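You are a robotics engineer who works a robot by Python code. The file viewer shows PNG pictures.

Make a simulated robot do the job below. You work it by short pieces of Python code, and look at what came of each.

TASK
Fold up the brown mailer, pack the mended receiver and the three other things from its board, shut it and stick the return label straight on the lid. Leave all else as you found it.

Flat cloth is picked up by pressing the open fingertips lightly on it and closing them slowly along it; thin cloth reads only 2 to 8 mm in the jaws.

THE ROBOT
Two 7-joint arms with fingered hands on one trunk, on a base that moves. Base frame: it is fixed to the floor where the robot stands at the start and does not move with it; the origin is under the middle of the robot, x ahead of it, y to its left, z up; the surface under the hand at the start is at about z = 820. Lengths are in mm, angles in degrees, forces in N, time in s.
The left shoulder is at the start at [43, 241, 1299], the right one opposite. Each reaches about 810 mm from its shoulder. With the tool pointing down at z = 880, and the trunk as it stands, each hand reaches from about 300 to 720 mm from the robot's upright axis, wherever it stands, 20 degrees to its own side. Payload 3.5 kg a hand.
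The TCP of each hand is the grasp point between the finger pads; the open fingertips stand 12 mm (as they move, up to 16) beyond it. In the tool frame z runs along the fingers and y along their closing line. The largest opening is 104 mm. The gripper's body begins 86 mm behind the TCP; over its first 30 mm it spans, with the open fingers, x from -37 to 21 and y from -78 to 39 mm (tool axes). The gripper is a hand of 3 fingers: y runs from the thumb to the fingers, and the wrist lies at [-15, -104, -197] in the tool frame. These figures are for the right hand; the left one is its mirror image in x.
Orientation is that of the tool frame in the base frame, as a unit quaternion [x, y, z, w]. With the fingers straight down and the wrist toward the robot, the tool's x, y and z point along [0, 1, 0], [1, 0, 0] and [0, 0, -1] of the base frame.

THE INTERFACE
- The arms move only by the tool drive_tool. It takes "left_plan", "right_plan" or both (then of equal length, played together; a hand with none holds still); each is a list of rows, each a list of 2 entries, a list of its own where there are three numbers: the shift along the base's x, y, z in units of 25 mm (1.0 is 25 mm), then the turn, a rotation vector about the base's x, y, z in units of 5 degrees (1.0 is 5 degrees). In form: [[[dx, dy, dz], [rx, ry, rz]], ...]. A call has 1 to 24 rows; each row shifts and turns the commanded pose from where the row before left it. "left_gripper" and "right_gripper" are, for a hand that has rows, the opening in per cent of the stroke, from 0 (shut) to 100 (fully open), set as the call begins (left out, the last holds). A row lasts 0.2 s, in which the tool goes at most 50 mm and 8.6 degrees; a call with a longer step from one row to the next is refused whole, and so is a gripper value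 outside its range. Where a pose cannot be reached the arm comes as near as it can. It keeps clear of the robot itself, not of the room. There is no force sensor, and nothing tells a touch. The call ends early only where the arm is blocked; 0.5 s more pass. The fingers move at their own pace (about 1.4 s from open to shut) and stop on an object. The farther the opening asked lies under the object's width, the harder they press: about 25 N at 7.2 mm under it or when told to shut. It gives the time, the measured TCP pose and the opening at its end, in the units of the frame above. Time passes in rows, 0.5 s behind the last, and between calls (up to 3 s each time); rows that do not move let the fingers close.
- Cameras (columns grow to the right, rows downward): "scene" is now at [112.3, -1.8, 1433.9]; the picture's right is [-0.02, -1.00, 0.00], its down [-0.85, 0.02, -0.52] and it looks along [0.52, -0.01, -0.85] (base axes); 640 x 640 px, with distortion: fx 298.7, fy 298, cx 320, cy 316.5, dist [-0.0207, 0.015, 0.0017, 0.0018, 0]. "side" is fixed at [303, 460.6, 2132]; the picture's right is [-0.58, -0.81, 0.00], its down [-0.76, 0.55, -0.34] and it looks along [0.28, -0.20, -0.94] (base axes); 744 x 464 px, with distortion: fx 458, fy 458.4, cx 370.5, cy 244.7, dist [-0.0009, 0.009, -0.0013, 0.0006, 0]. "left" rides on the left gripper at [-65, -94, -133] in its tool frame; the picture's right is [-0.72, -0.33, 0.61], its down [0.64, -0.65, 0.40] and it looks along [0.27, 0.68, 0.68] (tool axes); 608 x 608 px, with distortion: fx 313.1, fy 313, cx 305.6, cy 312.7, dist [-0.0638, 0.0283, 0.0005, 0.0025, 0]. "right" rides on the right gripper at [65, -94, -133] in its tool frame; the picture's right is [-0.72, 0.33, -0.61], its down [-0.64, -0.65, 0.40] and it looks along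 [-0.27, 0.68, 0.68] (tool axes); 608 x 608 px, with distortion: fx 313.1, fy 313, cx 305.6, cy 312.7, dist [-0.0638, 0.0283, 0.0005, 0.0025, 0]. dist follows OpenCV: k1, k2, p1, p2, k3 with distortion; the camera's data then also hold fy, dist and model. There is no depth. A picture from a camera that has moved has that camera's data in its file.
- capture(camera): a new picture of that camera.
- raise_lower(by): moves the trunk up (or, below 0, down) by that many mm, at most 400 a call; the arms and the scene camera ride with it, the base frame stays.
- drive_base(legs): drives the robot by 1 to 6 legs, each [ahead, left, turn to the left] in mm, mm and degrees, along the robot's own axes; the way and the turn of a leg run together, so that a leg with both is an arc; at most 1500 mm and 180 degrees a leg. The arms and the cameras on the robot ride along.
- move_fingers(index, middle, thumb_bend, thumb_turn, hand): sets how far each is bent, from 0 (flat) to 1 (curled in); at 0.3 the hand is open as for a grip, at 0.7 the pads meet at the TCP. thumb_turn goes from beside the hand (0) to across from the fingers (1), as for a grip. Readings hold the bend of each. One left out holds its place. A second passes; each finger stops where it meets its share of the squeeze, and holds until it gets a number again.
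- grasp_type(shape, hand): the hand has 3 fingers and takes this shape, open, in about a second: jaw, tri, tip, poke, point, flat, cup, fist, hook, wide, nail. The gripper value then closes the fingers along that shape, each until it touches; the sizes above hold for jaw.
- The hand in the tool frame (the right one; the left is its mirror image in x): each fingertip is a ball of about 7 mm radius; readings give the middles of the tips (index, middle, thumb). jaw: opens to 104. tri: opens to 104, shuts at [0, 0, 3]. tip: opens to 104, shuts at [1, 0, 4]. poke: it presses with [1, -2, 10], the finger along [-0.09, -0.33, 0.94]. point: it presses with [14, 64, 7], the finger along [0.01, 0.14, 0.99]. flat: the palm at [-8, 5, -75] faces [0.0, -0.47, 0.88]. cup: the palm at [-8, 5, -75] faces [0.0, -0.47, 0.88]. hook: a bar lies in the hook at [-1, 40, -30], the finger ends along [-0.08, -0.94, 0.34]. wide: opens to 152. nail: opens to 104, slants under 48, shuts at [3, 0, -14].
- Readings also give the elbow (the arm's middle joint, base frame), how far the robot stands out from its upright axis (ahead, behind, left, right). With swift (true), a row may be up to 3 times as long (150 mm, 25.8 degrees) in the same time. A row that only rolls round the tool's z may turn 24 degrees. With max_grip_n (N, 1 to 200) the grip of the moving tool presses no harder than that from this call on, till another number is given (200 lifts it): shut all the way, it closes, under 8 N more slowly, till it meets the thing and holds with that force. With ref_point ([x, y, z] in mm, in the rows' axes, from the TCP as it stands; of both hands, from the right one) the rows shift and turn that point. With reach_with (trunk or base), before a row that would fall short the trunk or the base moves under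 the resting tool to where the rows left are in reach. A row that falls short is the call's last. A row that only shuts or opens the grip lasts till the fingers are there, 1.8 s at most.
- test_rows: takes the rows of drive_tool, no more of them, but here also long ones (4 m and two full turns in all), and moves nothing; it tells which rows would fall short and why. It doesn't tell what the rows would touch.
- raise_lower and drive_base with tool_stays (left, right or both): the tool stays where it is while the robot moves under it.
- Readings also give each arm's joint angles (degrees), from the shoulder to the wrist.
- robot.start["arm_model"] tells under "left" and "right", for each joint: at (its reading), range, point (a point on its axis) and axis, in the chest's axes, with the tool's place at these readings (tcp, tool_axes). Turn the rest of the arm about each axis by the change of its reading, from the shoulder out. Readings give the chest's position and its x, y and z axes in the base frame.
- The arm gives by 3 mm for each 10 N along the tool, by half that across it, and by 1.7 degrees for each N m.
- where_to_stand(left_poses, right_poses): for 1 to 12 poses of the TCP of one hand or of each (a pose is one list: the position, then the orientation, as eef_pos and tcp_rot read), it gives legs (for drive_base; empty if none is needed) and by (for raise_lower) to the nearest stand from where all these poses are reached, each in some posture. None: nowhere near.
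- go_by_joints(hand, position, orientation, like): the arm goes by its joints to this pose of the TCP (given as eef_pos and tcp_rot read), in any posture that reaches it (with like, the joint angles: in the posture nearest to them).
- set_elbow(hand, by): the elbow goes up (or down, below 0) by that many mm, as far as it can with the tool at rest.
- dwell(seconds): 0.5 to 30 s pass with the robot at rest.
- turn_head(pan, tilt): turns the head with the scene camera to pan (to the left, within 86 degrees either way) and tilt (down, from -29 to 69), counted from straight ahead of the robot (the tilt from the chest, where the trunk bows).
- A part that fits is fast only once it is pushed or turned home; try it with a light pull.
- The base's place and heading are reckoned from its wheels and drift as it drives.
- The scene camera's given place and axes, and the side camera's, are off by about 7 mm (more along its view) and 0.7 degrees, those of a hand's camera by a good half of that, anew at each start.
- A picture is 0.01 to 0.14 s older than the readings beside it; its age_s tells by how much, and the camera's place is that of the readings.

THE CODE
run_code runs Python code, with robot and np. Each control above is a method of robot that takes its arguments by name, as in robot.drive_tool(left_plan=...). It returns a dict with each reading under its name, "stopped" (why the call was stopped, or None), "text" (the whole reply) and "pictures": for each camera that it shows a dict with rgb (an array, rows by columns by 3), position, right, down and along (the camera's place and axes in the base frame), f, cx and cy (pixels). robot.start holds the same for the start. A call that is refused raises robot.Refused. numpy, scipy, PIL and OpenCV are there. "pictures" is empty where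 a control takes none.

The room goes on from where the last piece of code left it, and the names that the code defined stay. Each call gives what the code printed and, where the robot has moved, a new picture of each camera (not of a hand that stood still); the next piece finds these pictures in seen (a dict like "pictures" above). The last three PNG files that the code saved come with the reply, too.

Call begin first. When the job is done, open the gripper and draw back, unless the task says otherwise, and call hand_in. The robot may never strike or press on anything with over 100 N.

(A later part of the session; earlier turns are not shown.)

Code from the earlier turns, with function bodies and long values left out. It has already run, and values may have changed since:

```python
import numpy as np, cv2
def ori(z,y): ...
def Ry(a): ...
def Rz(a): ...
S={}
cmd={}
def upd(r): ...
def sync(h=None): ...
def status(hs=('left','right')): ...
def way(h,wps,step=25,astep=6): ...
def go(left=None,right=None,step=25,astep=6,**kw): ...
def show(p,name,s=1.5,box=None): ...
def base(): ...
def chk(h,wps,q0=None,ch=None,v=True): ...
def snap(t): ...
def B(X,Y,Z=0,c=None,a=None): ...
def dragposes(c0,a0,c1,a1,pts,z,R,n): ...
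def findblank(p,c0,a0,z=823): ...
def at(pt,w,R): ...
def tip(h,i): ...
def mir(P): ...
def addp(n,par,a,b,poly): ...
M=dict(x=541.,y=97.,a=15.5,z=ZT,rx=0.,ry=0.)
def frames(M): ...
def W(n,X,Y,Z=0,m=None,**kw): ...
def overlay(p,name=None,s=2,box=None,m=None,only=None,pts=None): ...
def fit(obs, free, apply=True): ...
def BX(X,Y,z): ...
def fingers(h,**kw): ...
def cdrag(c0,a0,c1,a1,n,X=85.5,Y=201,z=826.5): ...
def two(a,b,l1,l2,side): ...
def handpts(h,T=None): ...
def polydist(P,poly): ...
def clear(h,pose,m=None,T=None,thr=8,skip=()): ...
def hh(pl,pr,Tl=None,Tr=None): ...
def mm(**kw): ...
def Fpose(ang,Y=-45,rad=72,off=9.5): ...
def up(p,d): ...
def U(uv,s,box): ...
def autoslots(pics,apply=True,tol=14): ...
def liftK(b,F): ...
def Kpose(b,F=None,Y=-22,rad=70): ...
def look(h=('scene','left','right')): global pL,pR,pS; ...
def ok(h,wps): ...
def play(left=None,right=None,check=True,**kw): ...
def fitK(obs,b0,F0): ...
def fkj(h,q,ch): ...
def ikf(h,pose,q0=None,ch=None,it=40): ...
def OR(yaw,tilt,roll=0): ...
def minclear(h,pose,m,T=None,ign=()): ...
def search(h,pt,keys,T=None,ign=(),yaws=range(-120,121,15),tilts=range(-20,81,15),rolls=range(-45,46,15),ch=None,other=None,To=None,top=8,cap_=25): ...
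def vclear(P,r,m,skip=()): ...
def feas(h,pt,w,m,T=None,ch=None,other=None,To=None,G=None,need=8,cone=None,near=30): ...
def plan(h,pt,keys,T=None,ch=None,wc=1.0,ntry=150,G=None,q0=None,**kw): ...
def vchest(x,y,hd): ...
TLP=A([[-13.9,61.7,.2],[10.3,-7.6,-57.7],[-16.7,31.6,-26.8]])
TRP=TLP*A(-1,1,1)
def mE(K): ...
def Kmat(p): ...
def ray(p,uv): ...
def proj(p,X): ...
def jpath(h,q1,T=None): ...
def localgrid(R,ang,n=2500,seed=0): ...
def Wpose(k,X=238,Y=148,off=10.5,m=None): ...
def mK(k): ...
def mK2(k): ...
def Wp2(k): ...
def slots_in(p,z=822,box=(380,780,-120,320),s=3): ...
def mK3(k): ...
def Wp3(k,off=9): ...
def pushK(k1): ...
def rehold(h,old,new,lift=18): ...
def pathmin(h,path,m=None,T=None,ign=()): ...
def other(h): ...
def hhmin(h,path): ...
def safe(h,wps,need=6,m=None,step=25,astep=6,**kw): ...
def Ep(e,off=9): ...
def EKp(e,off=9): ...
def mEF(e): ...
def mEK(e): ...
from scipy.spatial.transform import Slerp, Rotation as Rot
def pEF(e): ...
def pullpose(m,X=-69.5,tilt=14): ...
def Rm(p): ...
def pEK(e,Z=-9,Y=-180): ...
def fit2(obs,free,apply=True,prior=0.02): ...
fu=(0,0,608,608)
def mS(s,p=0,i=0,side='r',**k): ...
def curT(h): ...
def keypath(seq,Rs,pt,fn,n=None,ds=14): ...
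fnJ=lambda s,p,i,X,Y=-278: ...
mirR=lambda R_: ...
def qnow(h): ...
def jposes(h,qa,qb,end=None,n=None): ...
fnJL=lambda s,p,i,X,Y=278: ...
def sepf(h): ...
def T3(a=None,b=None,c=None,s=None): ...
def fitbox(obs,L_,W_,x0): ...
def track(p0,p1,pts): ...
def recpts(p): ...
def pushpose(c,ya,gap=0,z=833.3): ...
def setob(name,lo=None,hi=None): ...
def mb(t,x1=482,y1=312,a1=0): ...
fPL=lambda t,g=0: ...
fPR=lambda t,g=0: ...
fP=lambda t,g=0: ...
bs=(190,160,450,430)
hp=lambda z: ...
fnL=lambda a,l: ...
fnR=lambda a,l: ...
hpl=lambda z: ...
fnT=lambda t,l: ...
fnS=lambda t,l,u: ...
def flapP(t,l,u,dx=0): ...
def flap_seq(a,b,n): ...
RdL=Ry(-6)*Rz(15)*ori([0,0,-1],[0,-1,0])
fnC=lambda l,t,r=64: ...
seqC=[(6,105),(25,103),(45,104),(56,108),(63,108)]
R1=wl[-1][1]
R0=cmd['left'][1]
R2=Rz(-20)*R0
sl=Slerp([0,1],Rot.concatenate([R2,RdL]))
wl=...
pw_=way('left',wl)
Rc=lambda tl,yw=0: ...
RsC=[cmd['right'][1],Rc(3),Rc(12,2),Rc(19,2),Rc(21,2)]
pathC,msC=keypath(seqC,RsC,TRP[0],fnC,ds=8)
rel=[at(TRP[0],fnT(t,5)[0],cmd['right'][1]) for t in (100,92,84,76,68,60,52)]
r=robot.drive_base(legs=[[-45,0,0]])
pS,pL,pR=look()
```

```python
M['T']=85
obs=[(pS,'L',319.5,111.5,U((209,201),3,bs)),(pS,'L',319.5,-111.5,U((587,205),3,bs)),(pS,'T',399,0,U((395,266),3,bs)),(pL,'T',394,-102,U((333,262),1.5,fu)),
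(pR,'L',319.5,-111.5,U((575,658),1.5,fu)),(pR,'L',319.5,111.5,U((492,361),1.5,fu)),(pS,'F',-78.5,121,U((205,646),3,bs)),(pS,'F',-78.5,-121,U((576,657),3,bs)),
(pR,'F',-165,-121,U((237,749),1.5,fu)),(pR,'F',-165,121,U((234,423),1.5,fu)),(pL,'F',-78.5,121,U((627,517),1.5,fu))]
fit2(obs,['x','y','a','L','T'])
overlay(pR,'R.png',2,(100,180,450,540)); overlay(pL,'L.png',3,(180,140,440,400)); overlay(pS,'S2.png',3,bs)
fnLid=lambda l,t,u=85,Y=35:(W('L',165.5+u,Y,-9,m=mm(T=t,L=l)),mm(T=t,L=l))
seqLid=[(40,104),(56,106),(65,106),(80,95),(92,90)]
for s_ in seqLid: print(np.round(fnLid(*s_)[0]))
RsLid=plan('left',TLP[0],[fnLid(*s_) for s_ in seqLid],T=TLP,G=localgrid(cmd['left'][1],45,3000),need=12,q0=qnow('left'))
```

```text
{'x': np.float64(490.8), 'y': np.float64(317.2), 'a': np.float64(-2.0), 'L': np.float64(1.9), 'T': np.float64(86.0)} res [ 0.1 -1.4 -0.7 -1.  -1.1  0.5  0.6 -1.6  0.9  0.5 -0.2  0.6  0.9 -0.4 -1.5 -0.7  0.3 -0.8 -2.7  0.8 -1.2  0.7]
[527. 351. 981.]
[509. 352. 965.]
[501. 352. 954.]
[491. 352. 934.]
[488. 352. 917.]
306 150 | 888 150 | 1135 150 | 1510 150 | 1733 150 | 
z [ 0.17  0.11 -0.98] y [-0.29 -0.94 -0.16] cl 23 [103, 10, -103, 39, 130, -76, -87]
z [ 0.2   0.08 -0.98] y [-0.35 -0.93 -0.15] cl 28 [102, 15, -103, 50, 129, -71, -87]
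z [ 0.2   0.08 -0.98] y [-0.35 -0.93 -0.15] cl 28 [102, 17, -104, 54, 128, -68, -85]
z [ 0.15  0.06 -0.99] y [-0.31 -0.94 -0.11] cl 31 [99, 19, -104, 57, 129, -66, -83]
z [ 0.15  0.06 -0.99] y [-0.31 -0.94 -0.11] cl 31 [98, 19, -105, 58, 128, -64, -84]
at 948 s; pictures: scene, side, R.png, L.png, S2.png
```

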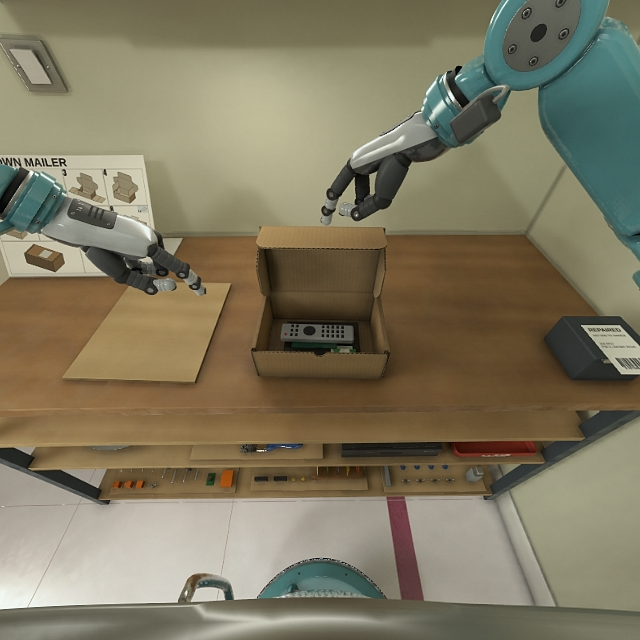

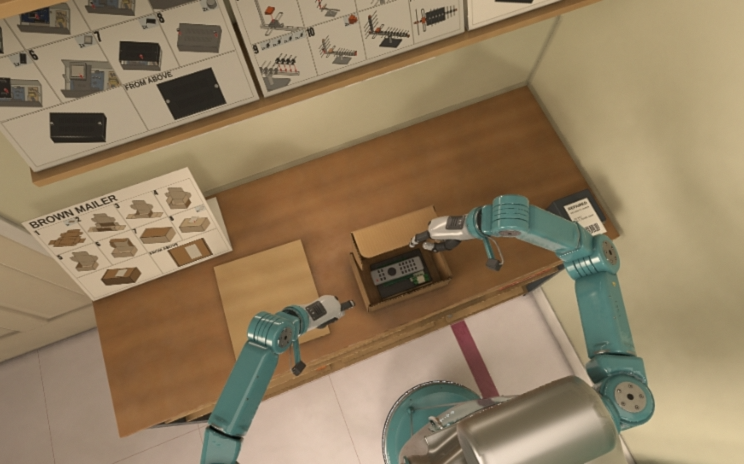

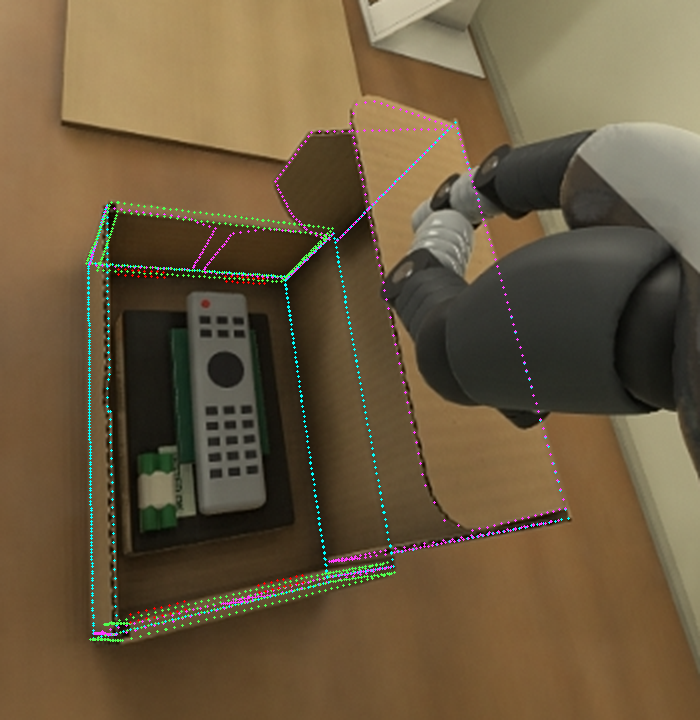

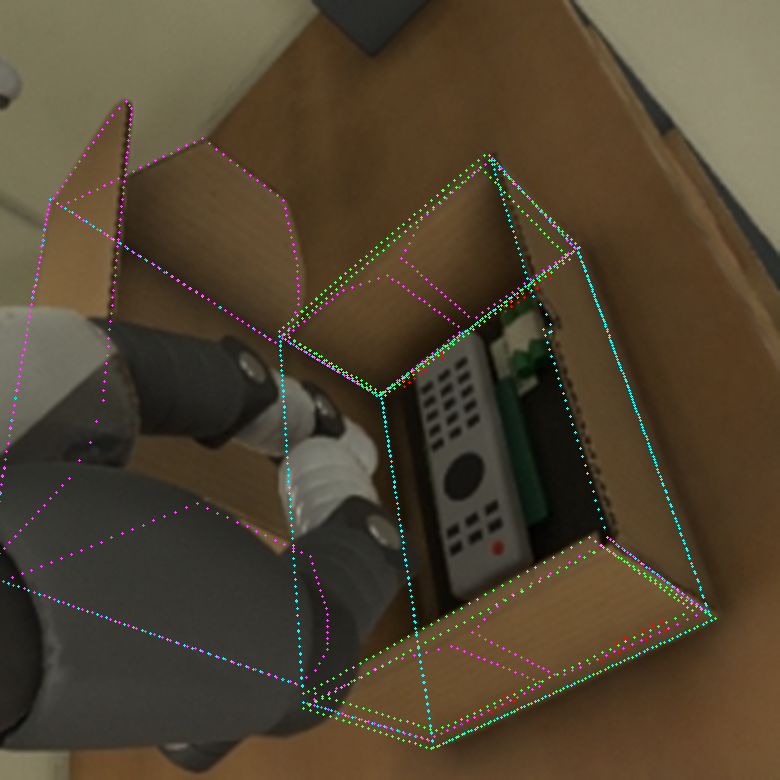

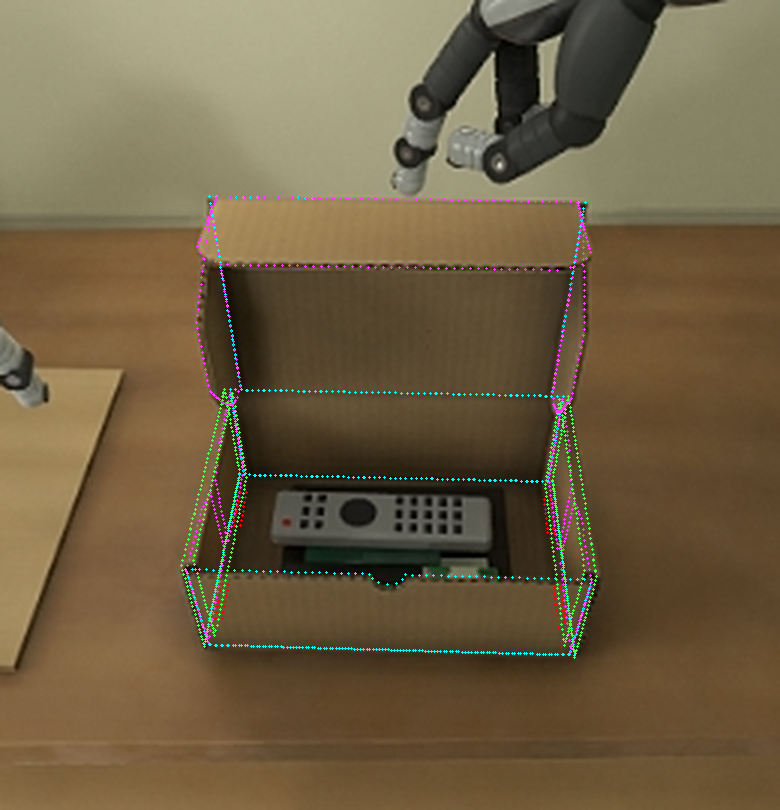

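```python
RR=61
KC=np.array([0,25,45,56,70.]); slC=Slerp(KC,Rot.concatenate([cmd['right'][1],Rc(3),Rc(12,2),Rc(19,2),Rc(22,2)]))
def cP(l,t,r=RR,g=0): return at(TRP[0],W('T',319.5+r,-2,-9-g,m=mm(T=t,L=l)),slC(np.clip(l,0,70)))
def cseq(a,b,n): return [cP(*(np.array(a)*(1-s)+np.array(b)*s)) for s in np.linspace(0,1,n+1)[1:]]
go(right=[cP(2,86,g=22),cP(2,86,g=3)],step=12)
play(right=cseq((2,86),(5,99),4)+cseq((5,99),(30,100),10))
M.update(L=30,T=99)
pS,pL,pR=look(); overlay(pR,'R.png',1.5,fu); overlay(pL,'L.png',3,(180,140,440,400)); overlay(pS,'S2.png',3,bs)
```

```text
right p [ 481.2  260.1 1078.6] z [-0.06  0.04 -1.  ] y [ 0.64  0.77 -0.01] err [0.2 1.8 0.6] [ 0.3  0.4 -0. ] w 96.0 point q [82, 24, -52, 92, 73, -85, 9] elb [ 286.  -27. 1136.]
right p [ 417.5  260.2 1011.9] z [ 0.09 -0.   -1.  ] y [0.63 0.78 0.06] err [ 1.  -0.1  1.4] [ 0.  -0.   0.1] w 96.0 point q [70, 33, -56, 118, 58, -80, 20] elb [ 252.  -70. 1088.]
at 953 s; pictures: scene, right, side, R.png, L.png, S2.png
```

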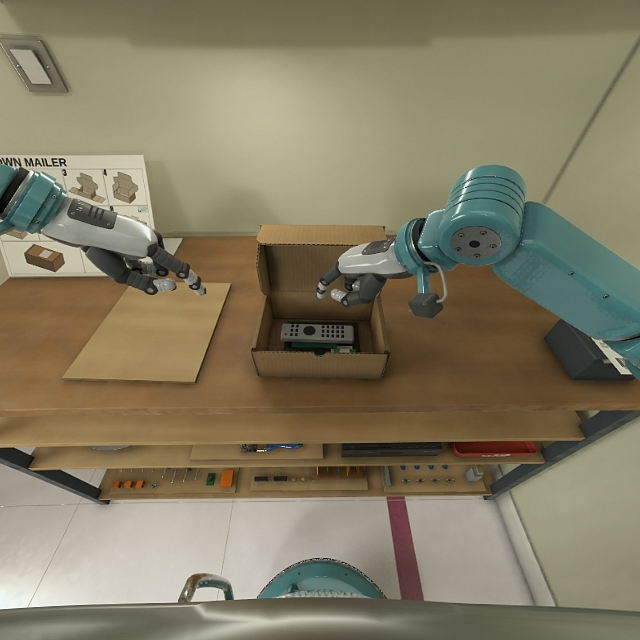

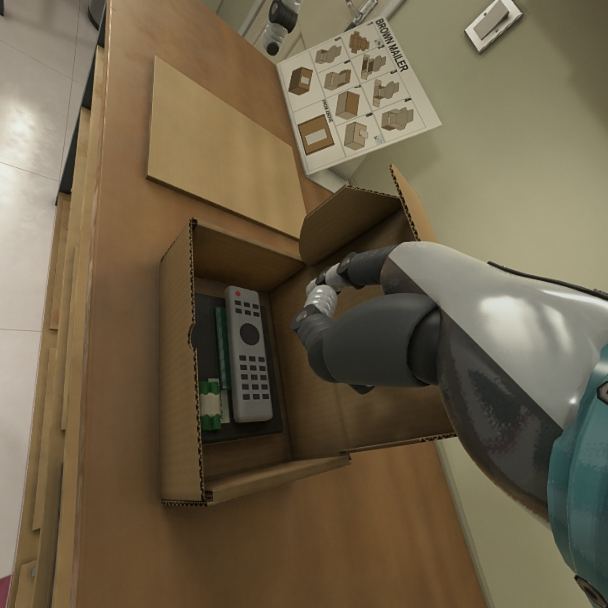

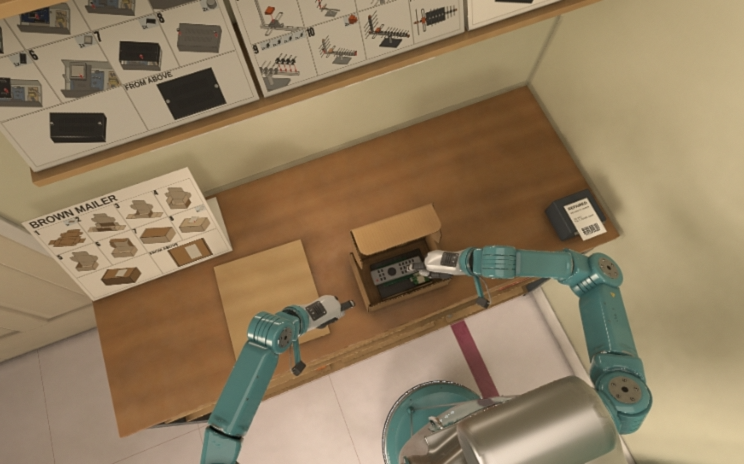

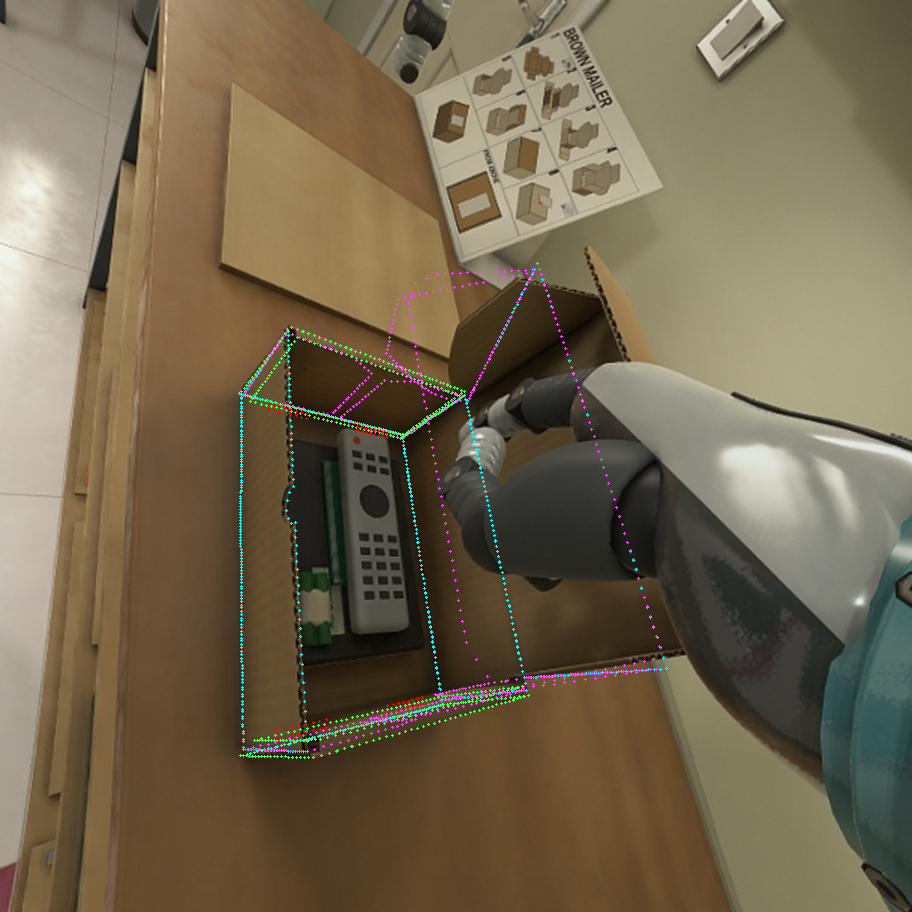

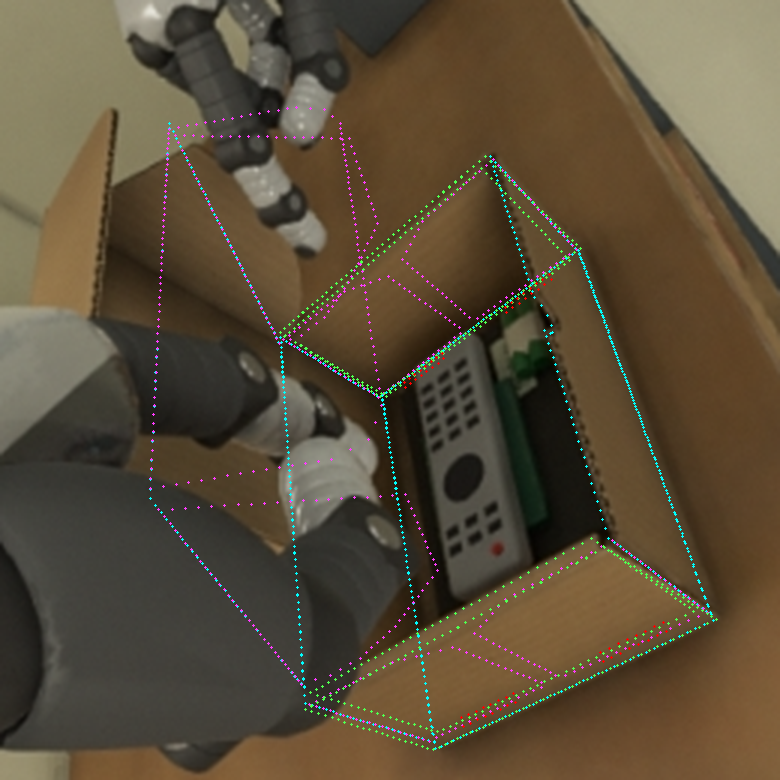

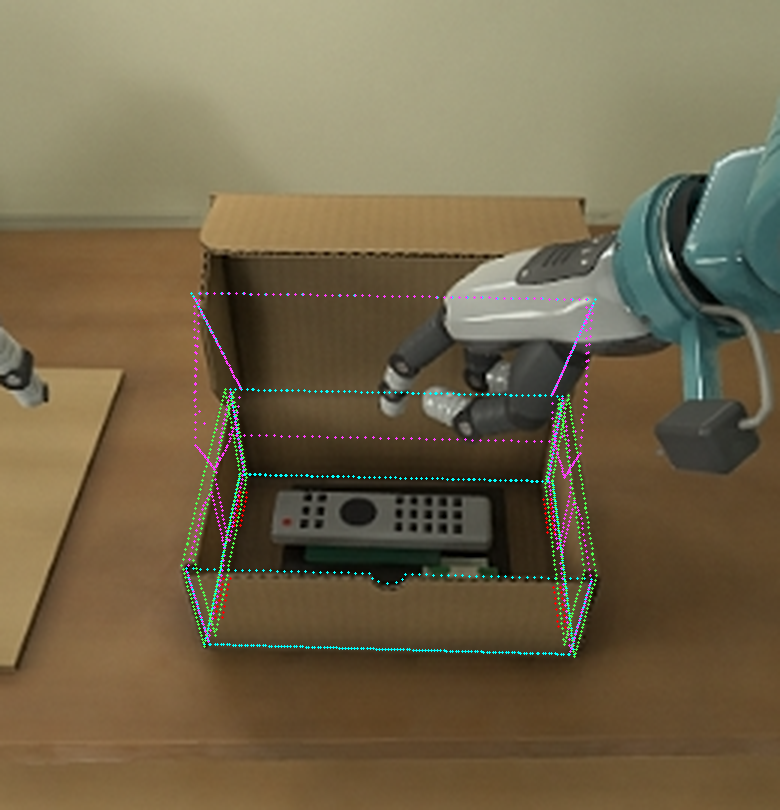

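```python
M.update(L=-1,T=85)
obs=[(pS,'L',319.5,111.5,U((213,194),3,bs)),(pS,'L',319.5,-111.5,U((585,199),3,bs)),(pS,'T',399,0,U((395,253),3,bs)),(pL,'T',394,-102,U((114,111),3,(180,140,440,400))),(pR,'T',394,102,U((587,250),1.5,fu))]
fit2(obs,['L','T'])
fnLid=lambda l,u,t=86,Y=15,g=0:(W('L',165.5+u,Y,-9-g,m=mm(T=t,L=l)),mm(T=t,L=l))
seqLid=[(-4,142),(15,134),(32,124),(50,114),(65,110),(90,110)]
for s_ in seqLid: print(np.round(fnLid(*s_)[0]))
RsLid=plan('left',TLP[0],[fnLid(*s_) for s_ in seqLid],T=TLP,G=localgrid(cmd['left'][1],70,9000),need=7,q0=qnow('left'))
```

```text
{'L': np.float64(-0.9), 'T': np.float64(86.0)} res [-0.3 -1.1 -0.6 -1.1 -0.9 -0.2 -0.6 -0.9 -0.7  0.1]
[ 595.  329. 1049.]
[ 550.  330. 1041.]
[ 517.  331. 1020.]
[493. 332. 991.]
[478. 333. 966.]
[462. 333. 920.]
80 80 | 409 150 | 735 150 | 2012 150 | 3107 150 | 4325 150 | 
z [-0.39  0.13 -0.91] y [ 0.89 -0.19 -0.41] cl 16 [118, -3, -118, 40, 117, -78, 26]
z [-0.5   0.2  -0.84] y [ 0.82 -0.2  -0.53] cl 19 [120, -3, -118, 44, 120, -84, 25]
z [-0.57  0.28 -0.77] y [ 0.73 -0.27 -0.63] cl 17 [118, -3, -119, 45, 123, -88, 19]
z [-0.62  0.31 -0.72] y [ 0.62 -0.38 -0.69] cl 30 [114, -1, -118, 46, 126, -88, 12]
z [-0.62  0.27 -0.73] y [ 0.59 -0.45 -0.67] cl 34 [113, 4, -118, 56, 126, -81, 12]
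z [-0.7   0.19 -0.69] y [ 0.59 -0.39 -0.71] cl 31 [109, 6, -119, 59, 127, -78, 19]
at 954 s; pictures: scene, side
```

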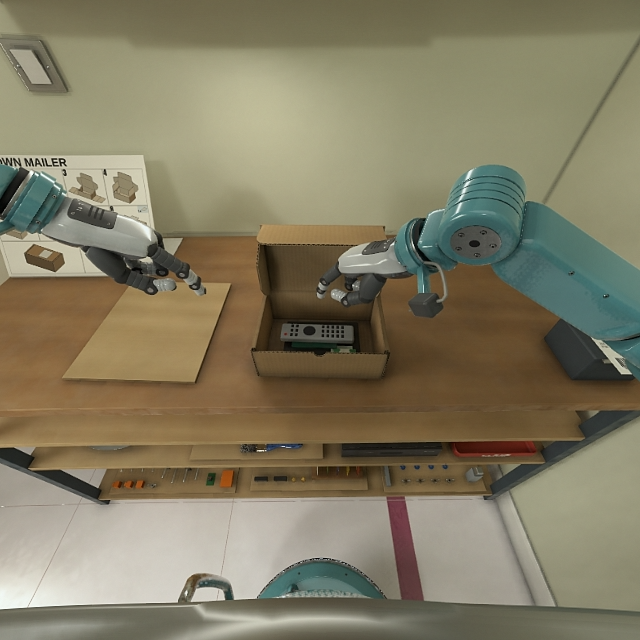

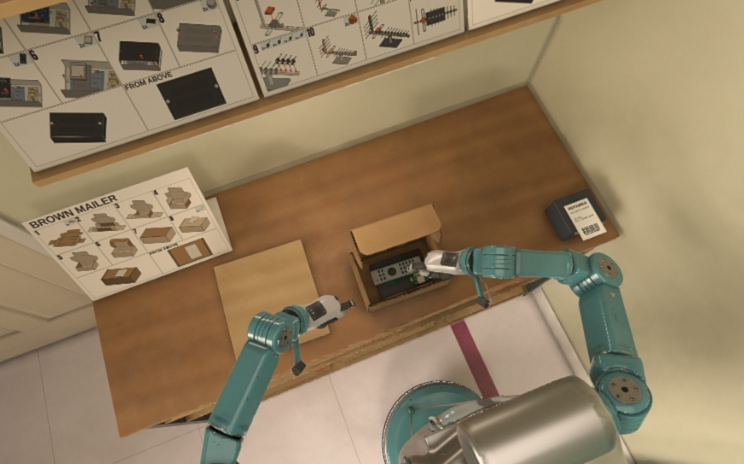

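```python
KL=np.array([-6,15,32,50,95.])
RKL=[RsLid[0],RsLid[0],ori([-0.42,0.12,-0.9],[0.8,-0.42,-0.43]),ori([-0.33,0.05,-0.94],[0.6,-0.76,-0.25]),ori([-0.2,0.03,-0.98],[0.6,-0.78,-0.15])]
slL=Slerp(KL,Rot.concatenate(RKL))
def lP(l,u,g=0,Y=15): return at(TLP[0],fnLid(l,u,Y=Y,g=g)[0],slL(np.clip(l,-6,95)))
def lseq(a,b,n): return [lP(*(np.array(a)*(1-s)+np.array(b)*s)) for s in np.linspace(0,1,n+1)[1:]]
for l,u in [(-1,141),(8,137),(15,134),(24,129),(32,124),(41,119),(50,114),(65,110),(90,110)]:
    print(l,u,clear('left',lP(l,u),mm(L=l),TLP,thr=14))
st=lP(-1,141,g=7)
R0=cmd['left'][1]; sl=Slerp([0,1],Rot.concatenate([R0,st[1]]))
wl=[at(TLP[0],np.array([470,480,1125.]),sl(0.35)), at(TLP[0],np.array([560,400,1120.]),sl(1)), up(st,np.array([0,0,45.])), st]
print(ok('left',wl+[lP(15,134),lP(32,124),lP(50,114),lP(90,110)]),pathmin('left',way('left',wl),T=TLP)); chk('left',wl)
gd=at(TRP[0],W('F',-140,-8,-9-4),Rc(24,0))
print(gd[0],clear('right',gd,M,TRP,thr=20),[ (l,minclear('right',gd,mm(L=l),TRP,ign=('F:index',))) for l in (30,40,50,55)])
wr_=[at(TRP[0],np.array([385,310,985.]),Rc(15)), up(gd,np.array([-12,0,30.])), gd]
print(ok('right',wr_),pathmin('right',way('right',wr_),T=TRP)); chk('right',wr_);
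```

```text
-1 141 {'L:index': 1, 'T:index': 3, 'T:thumb': 14}
8 137 {'L:index': 1, 'L:thumb': 13, 'T:index': 7, 'T:thumb': 13}
15 134 {'L:index': 1, 'L:thumb': 11, 'T:index': 9, 'T:thumb': 11}
24 129 {'L:index': 1, 'L:thumb': 9, 'T:thumb': 9}
32 124 {'L:index': 1, 'L:thumb': 10, 'T:thumb': 10}
41 119 {'L:index': 1, 'L:thumb': 11, 'T:thumb': 11}
50 114 {'L:index': 1, 'L:thumbP': 13, 'L:thumb': 13, 'T:thumbP': 13, 'T:thumb': 13}
65 110 {'L:index': 1}
90 110 {'L:index': 1}
True (8, 'L:index')
left [ 445.  537. 1133.] ep 0 er 0 [133, 52, -111, 98, 117, -65, -12] elb [ 184.  777. 1308.] wr [ 405.  608. 1341.]
left [ 508.  425. 1146.] ep 0 er 0 [131, 12, -118, 60, 119, -80, 28] elb [ 267.  596. 1348.] wr [ 494.  434. 1369.]
left [ 542.  354. 1119.] ep 0 er 0 [121, -7, -118, 31, 120, -84, 21] elb [ 286.  496. 1299.] wr [ 528.  362. 1343.]
left [ 542.  354. 1074.] ep 0 er 0 [119, -3, -119, 40, 119, -77, 25] elb [ 293.  514. 1289.] wr [ 529.  362. 1298.]
[369.98527959 256.26000679 870.8451939 ] {'F:index': 5, 'F:middleP': 16, 'F:middle': 16} [(30, (16, 'F:middleP')), (40, (16, 'F:middleP')), (50, (16, 'F:middleP')), (55, (12, 'T:middleP'))]
True (5, 'F:index')
right [357. 254. 978.] ep 0 er 0 [59, 39, -60, 138, 38, -79, 29] elb [ 212.  -93. 1051.] wr [ 253.  164. 1154.]
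right [358. 256. 901.] ep 0 er 0 [45, 41, -68, 135, 11, -66, 28] elb [ 165. -102. 1008.] wr [ 227.  166. 1059.]
right [370. 256. 871.] ep 0 er 0 [43, 41, -69, 130, 8, -60, 28] elb [ 158. -100. 1000.] wr [ 239.  166. 1029.]
at 954 s; pictures: scene, side
```

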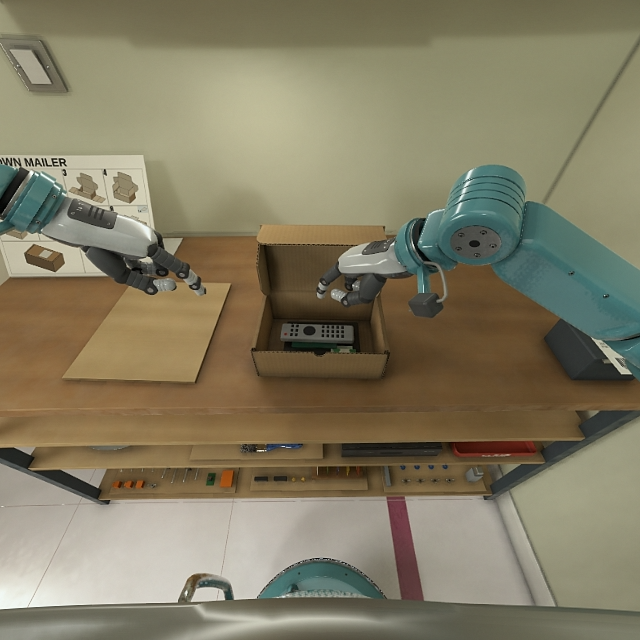

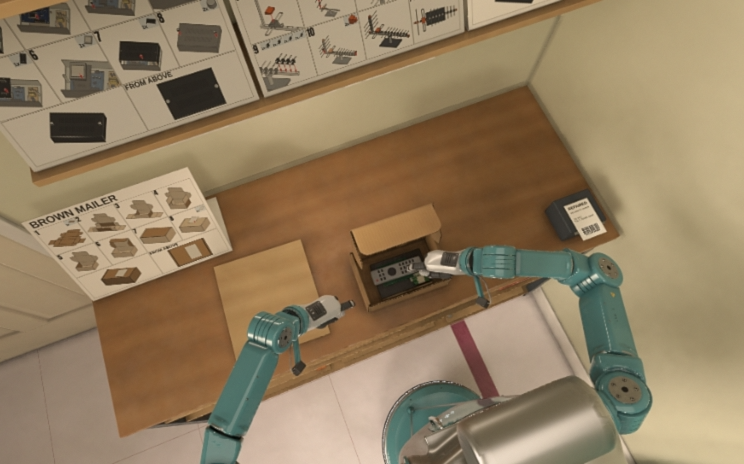

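```python
go(right=wr_,step=15)
go(left=wl,step=18)
pS1,pL1,pR1=look(); overlay(pL1,'L1.png',1.5,fu)
play(left=[lP(-1,141,3)]+lseq((-1,141),(15,134),6)+lseq((15,134),(25,128),4))
M.update(L=23)
pS,pL,pR=look(); overlay(pR,'R.png',1.5,fu); overlay(pS,'S2.png',3,bs)
```

```text
right p [370.4 257.5 870.9] z [ 0.4   0.   -0.92] y [0.58 0.77 0.26] err [0.4 1.3 0.1] [0.1 0.3 0.1] w 96.0 point q [44, 41, -70, 130, 8, -60, 29] elb [ 161. -100. 1001.]
left p [ 543.5  353.3 1073.3] z [-0.38  0.13 -0.91] y [ 0.89 -0.19 -0.4 ] err [ 1.4 -0.3 -1.2] [-0.2 -0.1 -0.3] w 96.0 point q [112, -1, -98, 40, 98, -85, 27] elb [ 302.  526. 1265.]
left p [ 484.8  362.7 1055.6] z [-0.4   0.13 -0.91] y [ 0.85 -0.33 -0.42] err [ 2.7 -1.3  0.3] [ 0.3 -0.3 -0.2] w 96.0 point q [114, 14, -100, 70, 101, -79, 36] elb [ 298.  600. 1273.]
at 966 s; pictures: scene, right, left, side, L1.png, R.png, S2.png
```

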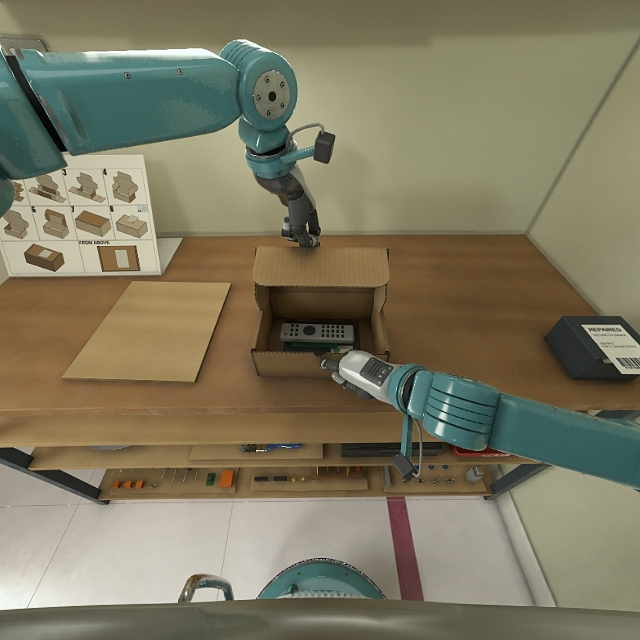

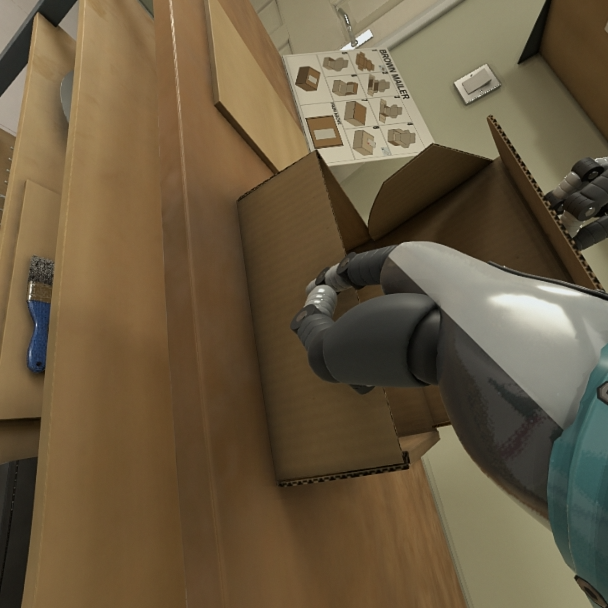

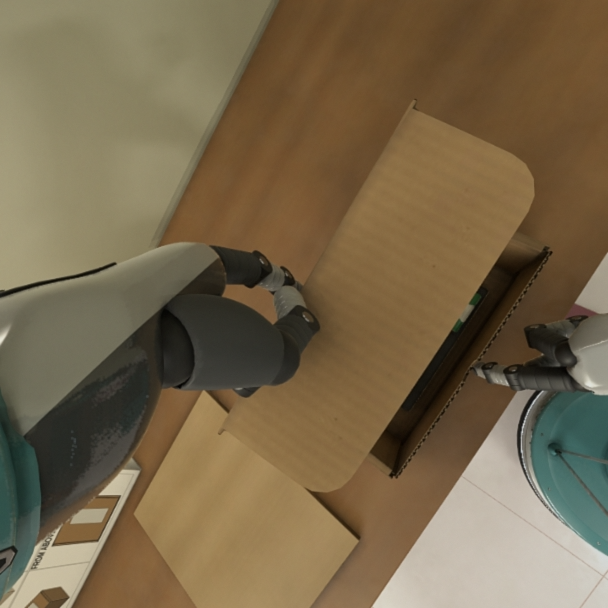

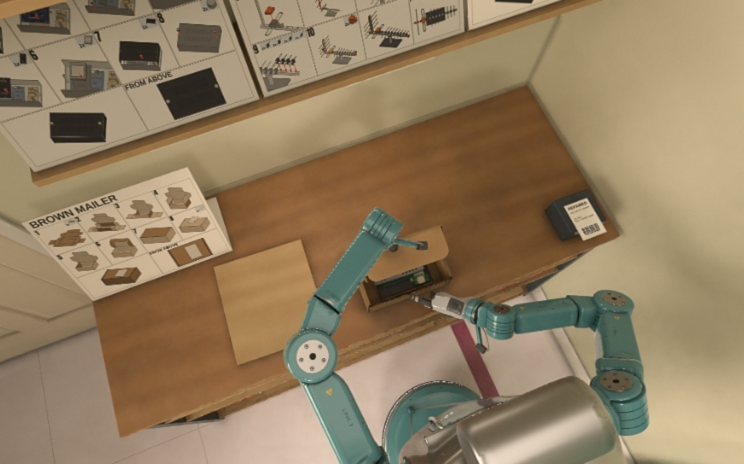

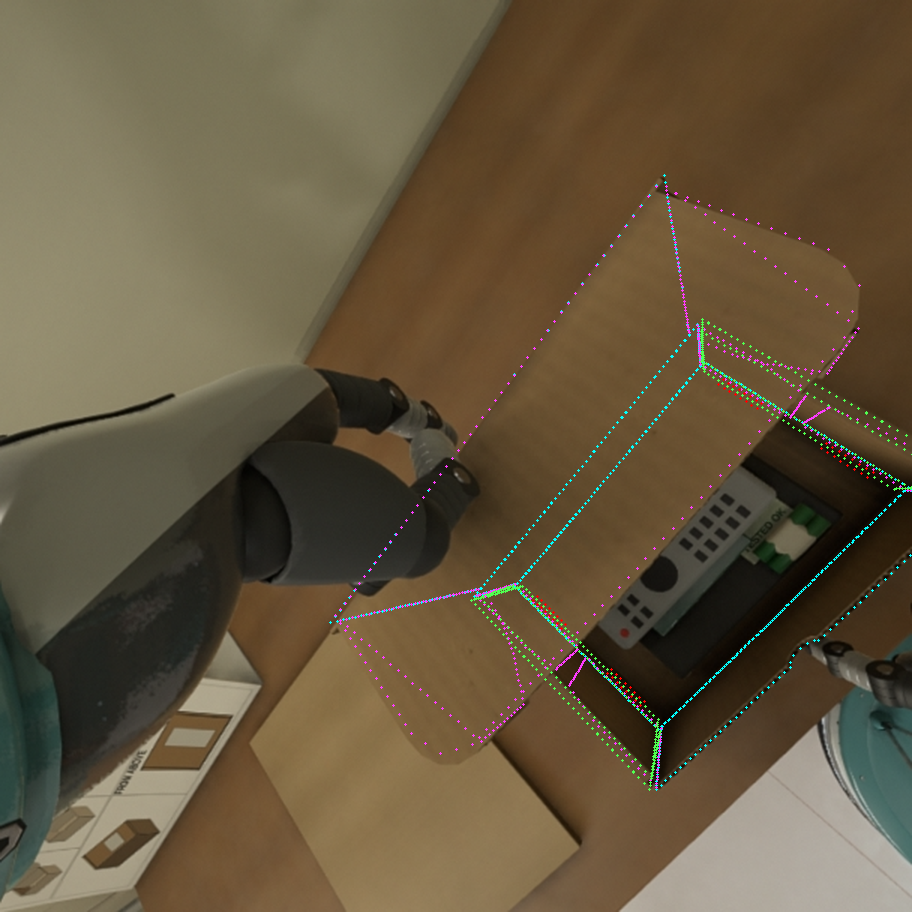

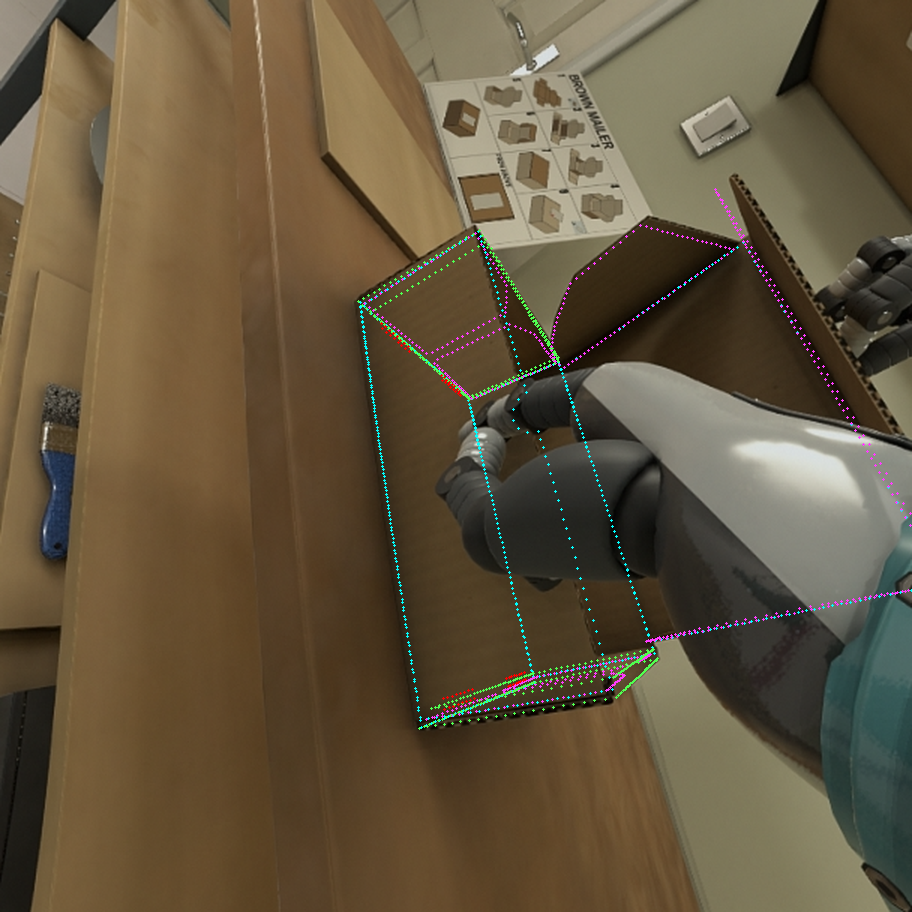

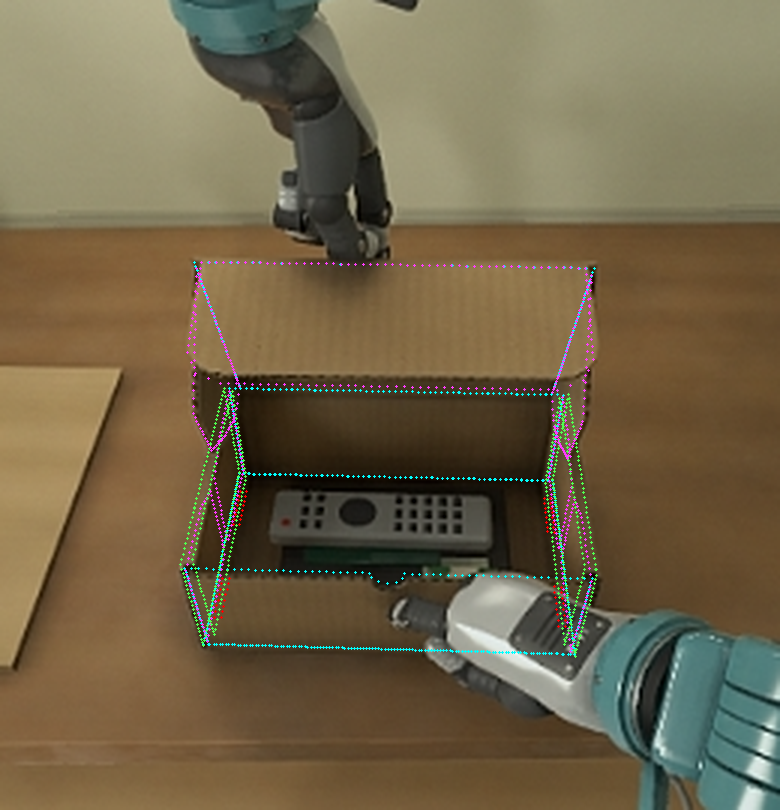

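```python
play(left=lseq((25,128),(36,122),5))
M.update(L=34,T=80)
pS1,pL1,pR1=look(); overlay(pS1,'S1.png',3,bs)
print(S['left'][0]-cmd['left'][0])
show(pS1,'S3.png',6,(245,260,395,360))
```

```text
left p [ 471.2  374.8 1038.2] z [-0.4   0.11 -0.91] y [ 0.77 -0.5  -0.39] err [1.  0.2 1.1] [ 0.1 -0.2  0.2] w 0.0 point q [110, 20, -98, 76, 102, -74, 26] elb [ 297.  633. 1256.]
[1.03898636 0.19482834 1.14857216]
at 968 s; pictures: scene, left, side, S1.png, S3.png
```

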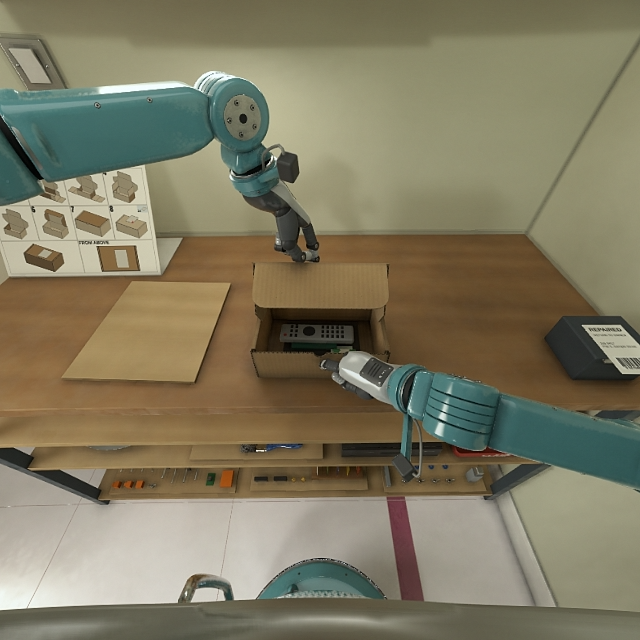

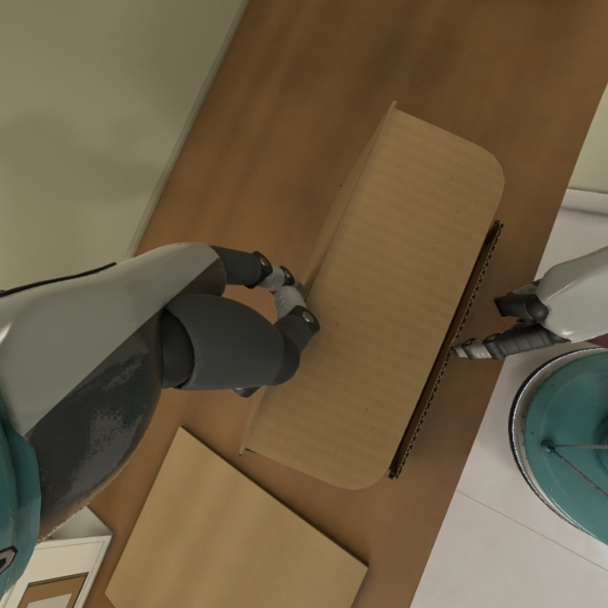

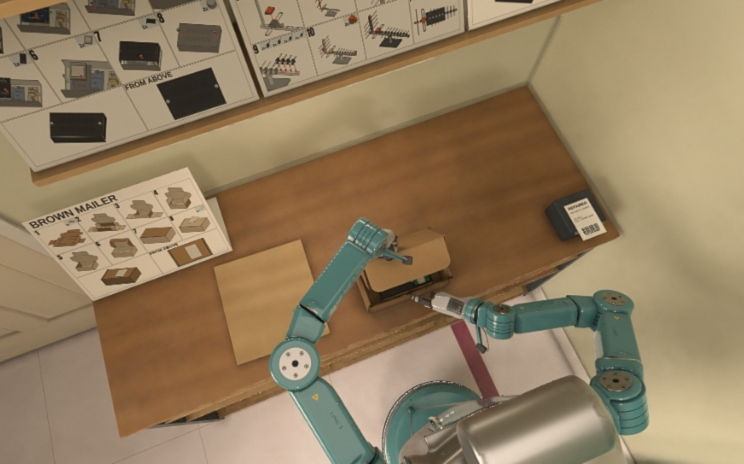

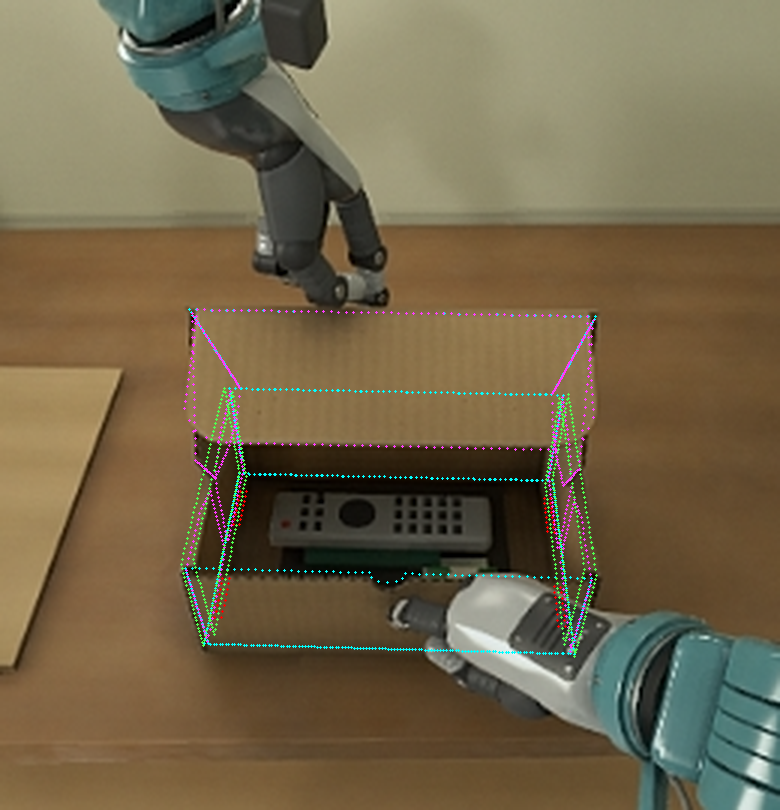

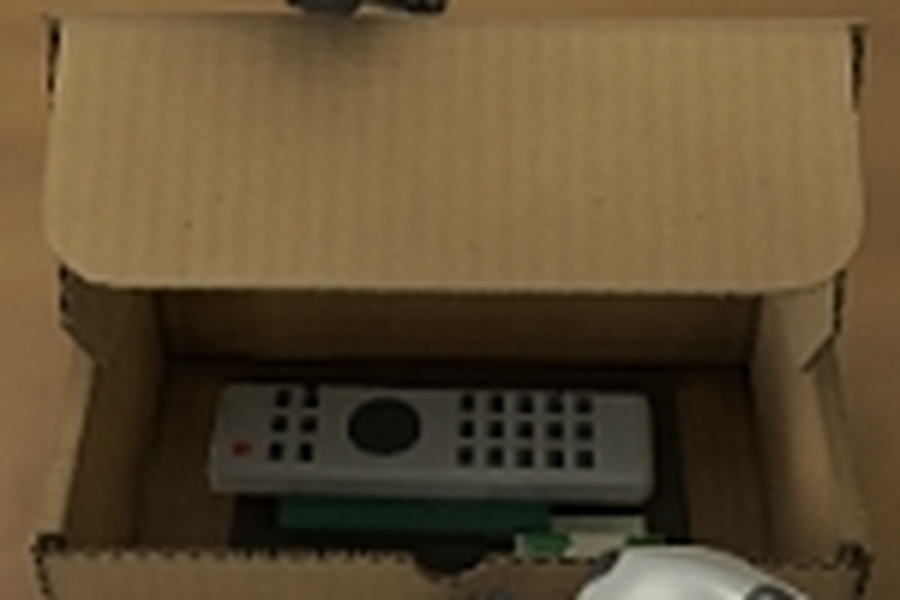

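```python
play(left=lseq((36,122),(50,114),6))
M.update(L=48,T=80)
pS,pL,pR=look(); overlay(pS,'S1.png',3,bs); overlay(pR,'R.png',1.5,fu)
print(S['left'][0]-cmd['left'][0])
show(pS,'S3.png',6,(245,270,395,380))
```

```text
left p [ 466.9  387.6 1004.8] z [-0.33  0.05 -0.94] y [ 0.6  -0.76 -0.25] err [ 1.  -0.5  1.5] [-0.2 -0.3  0.1] w 96.1 point q [101, 28, -92, 80, 104, -67, 5] elb [ 288.  671. 1209.]
[ 0.96962095 -0.45628526  1.45620026]
at 969 s; pictures: scene, left, side, S1.png, R.png, S3.png
```

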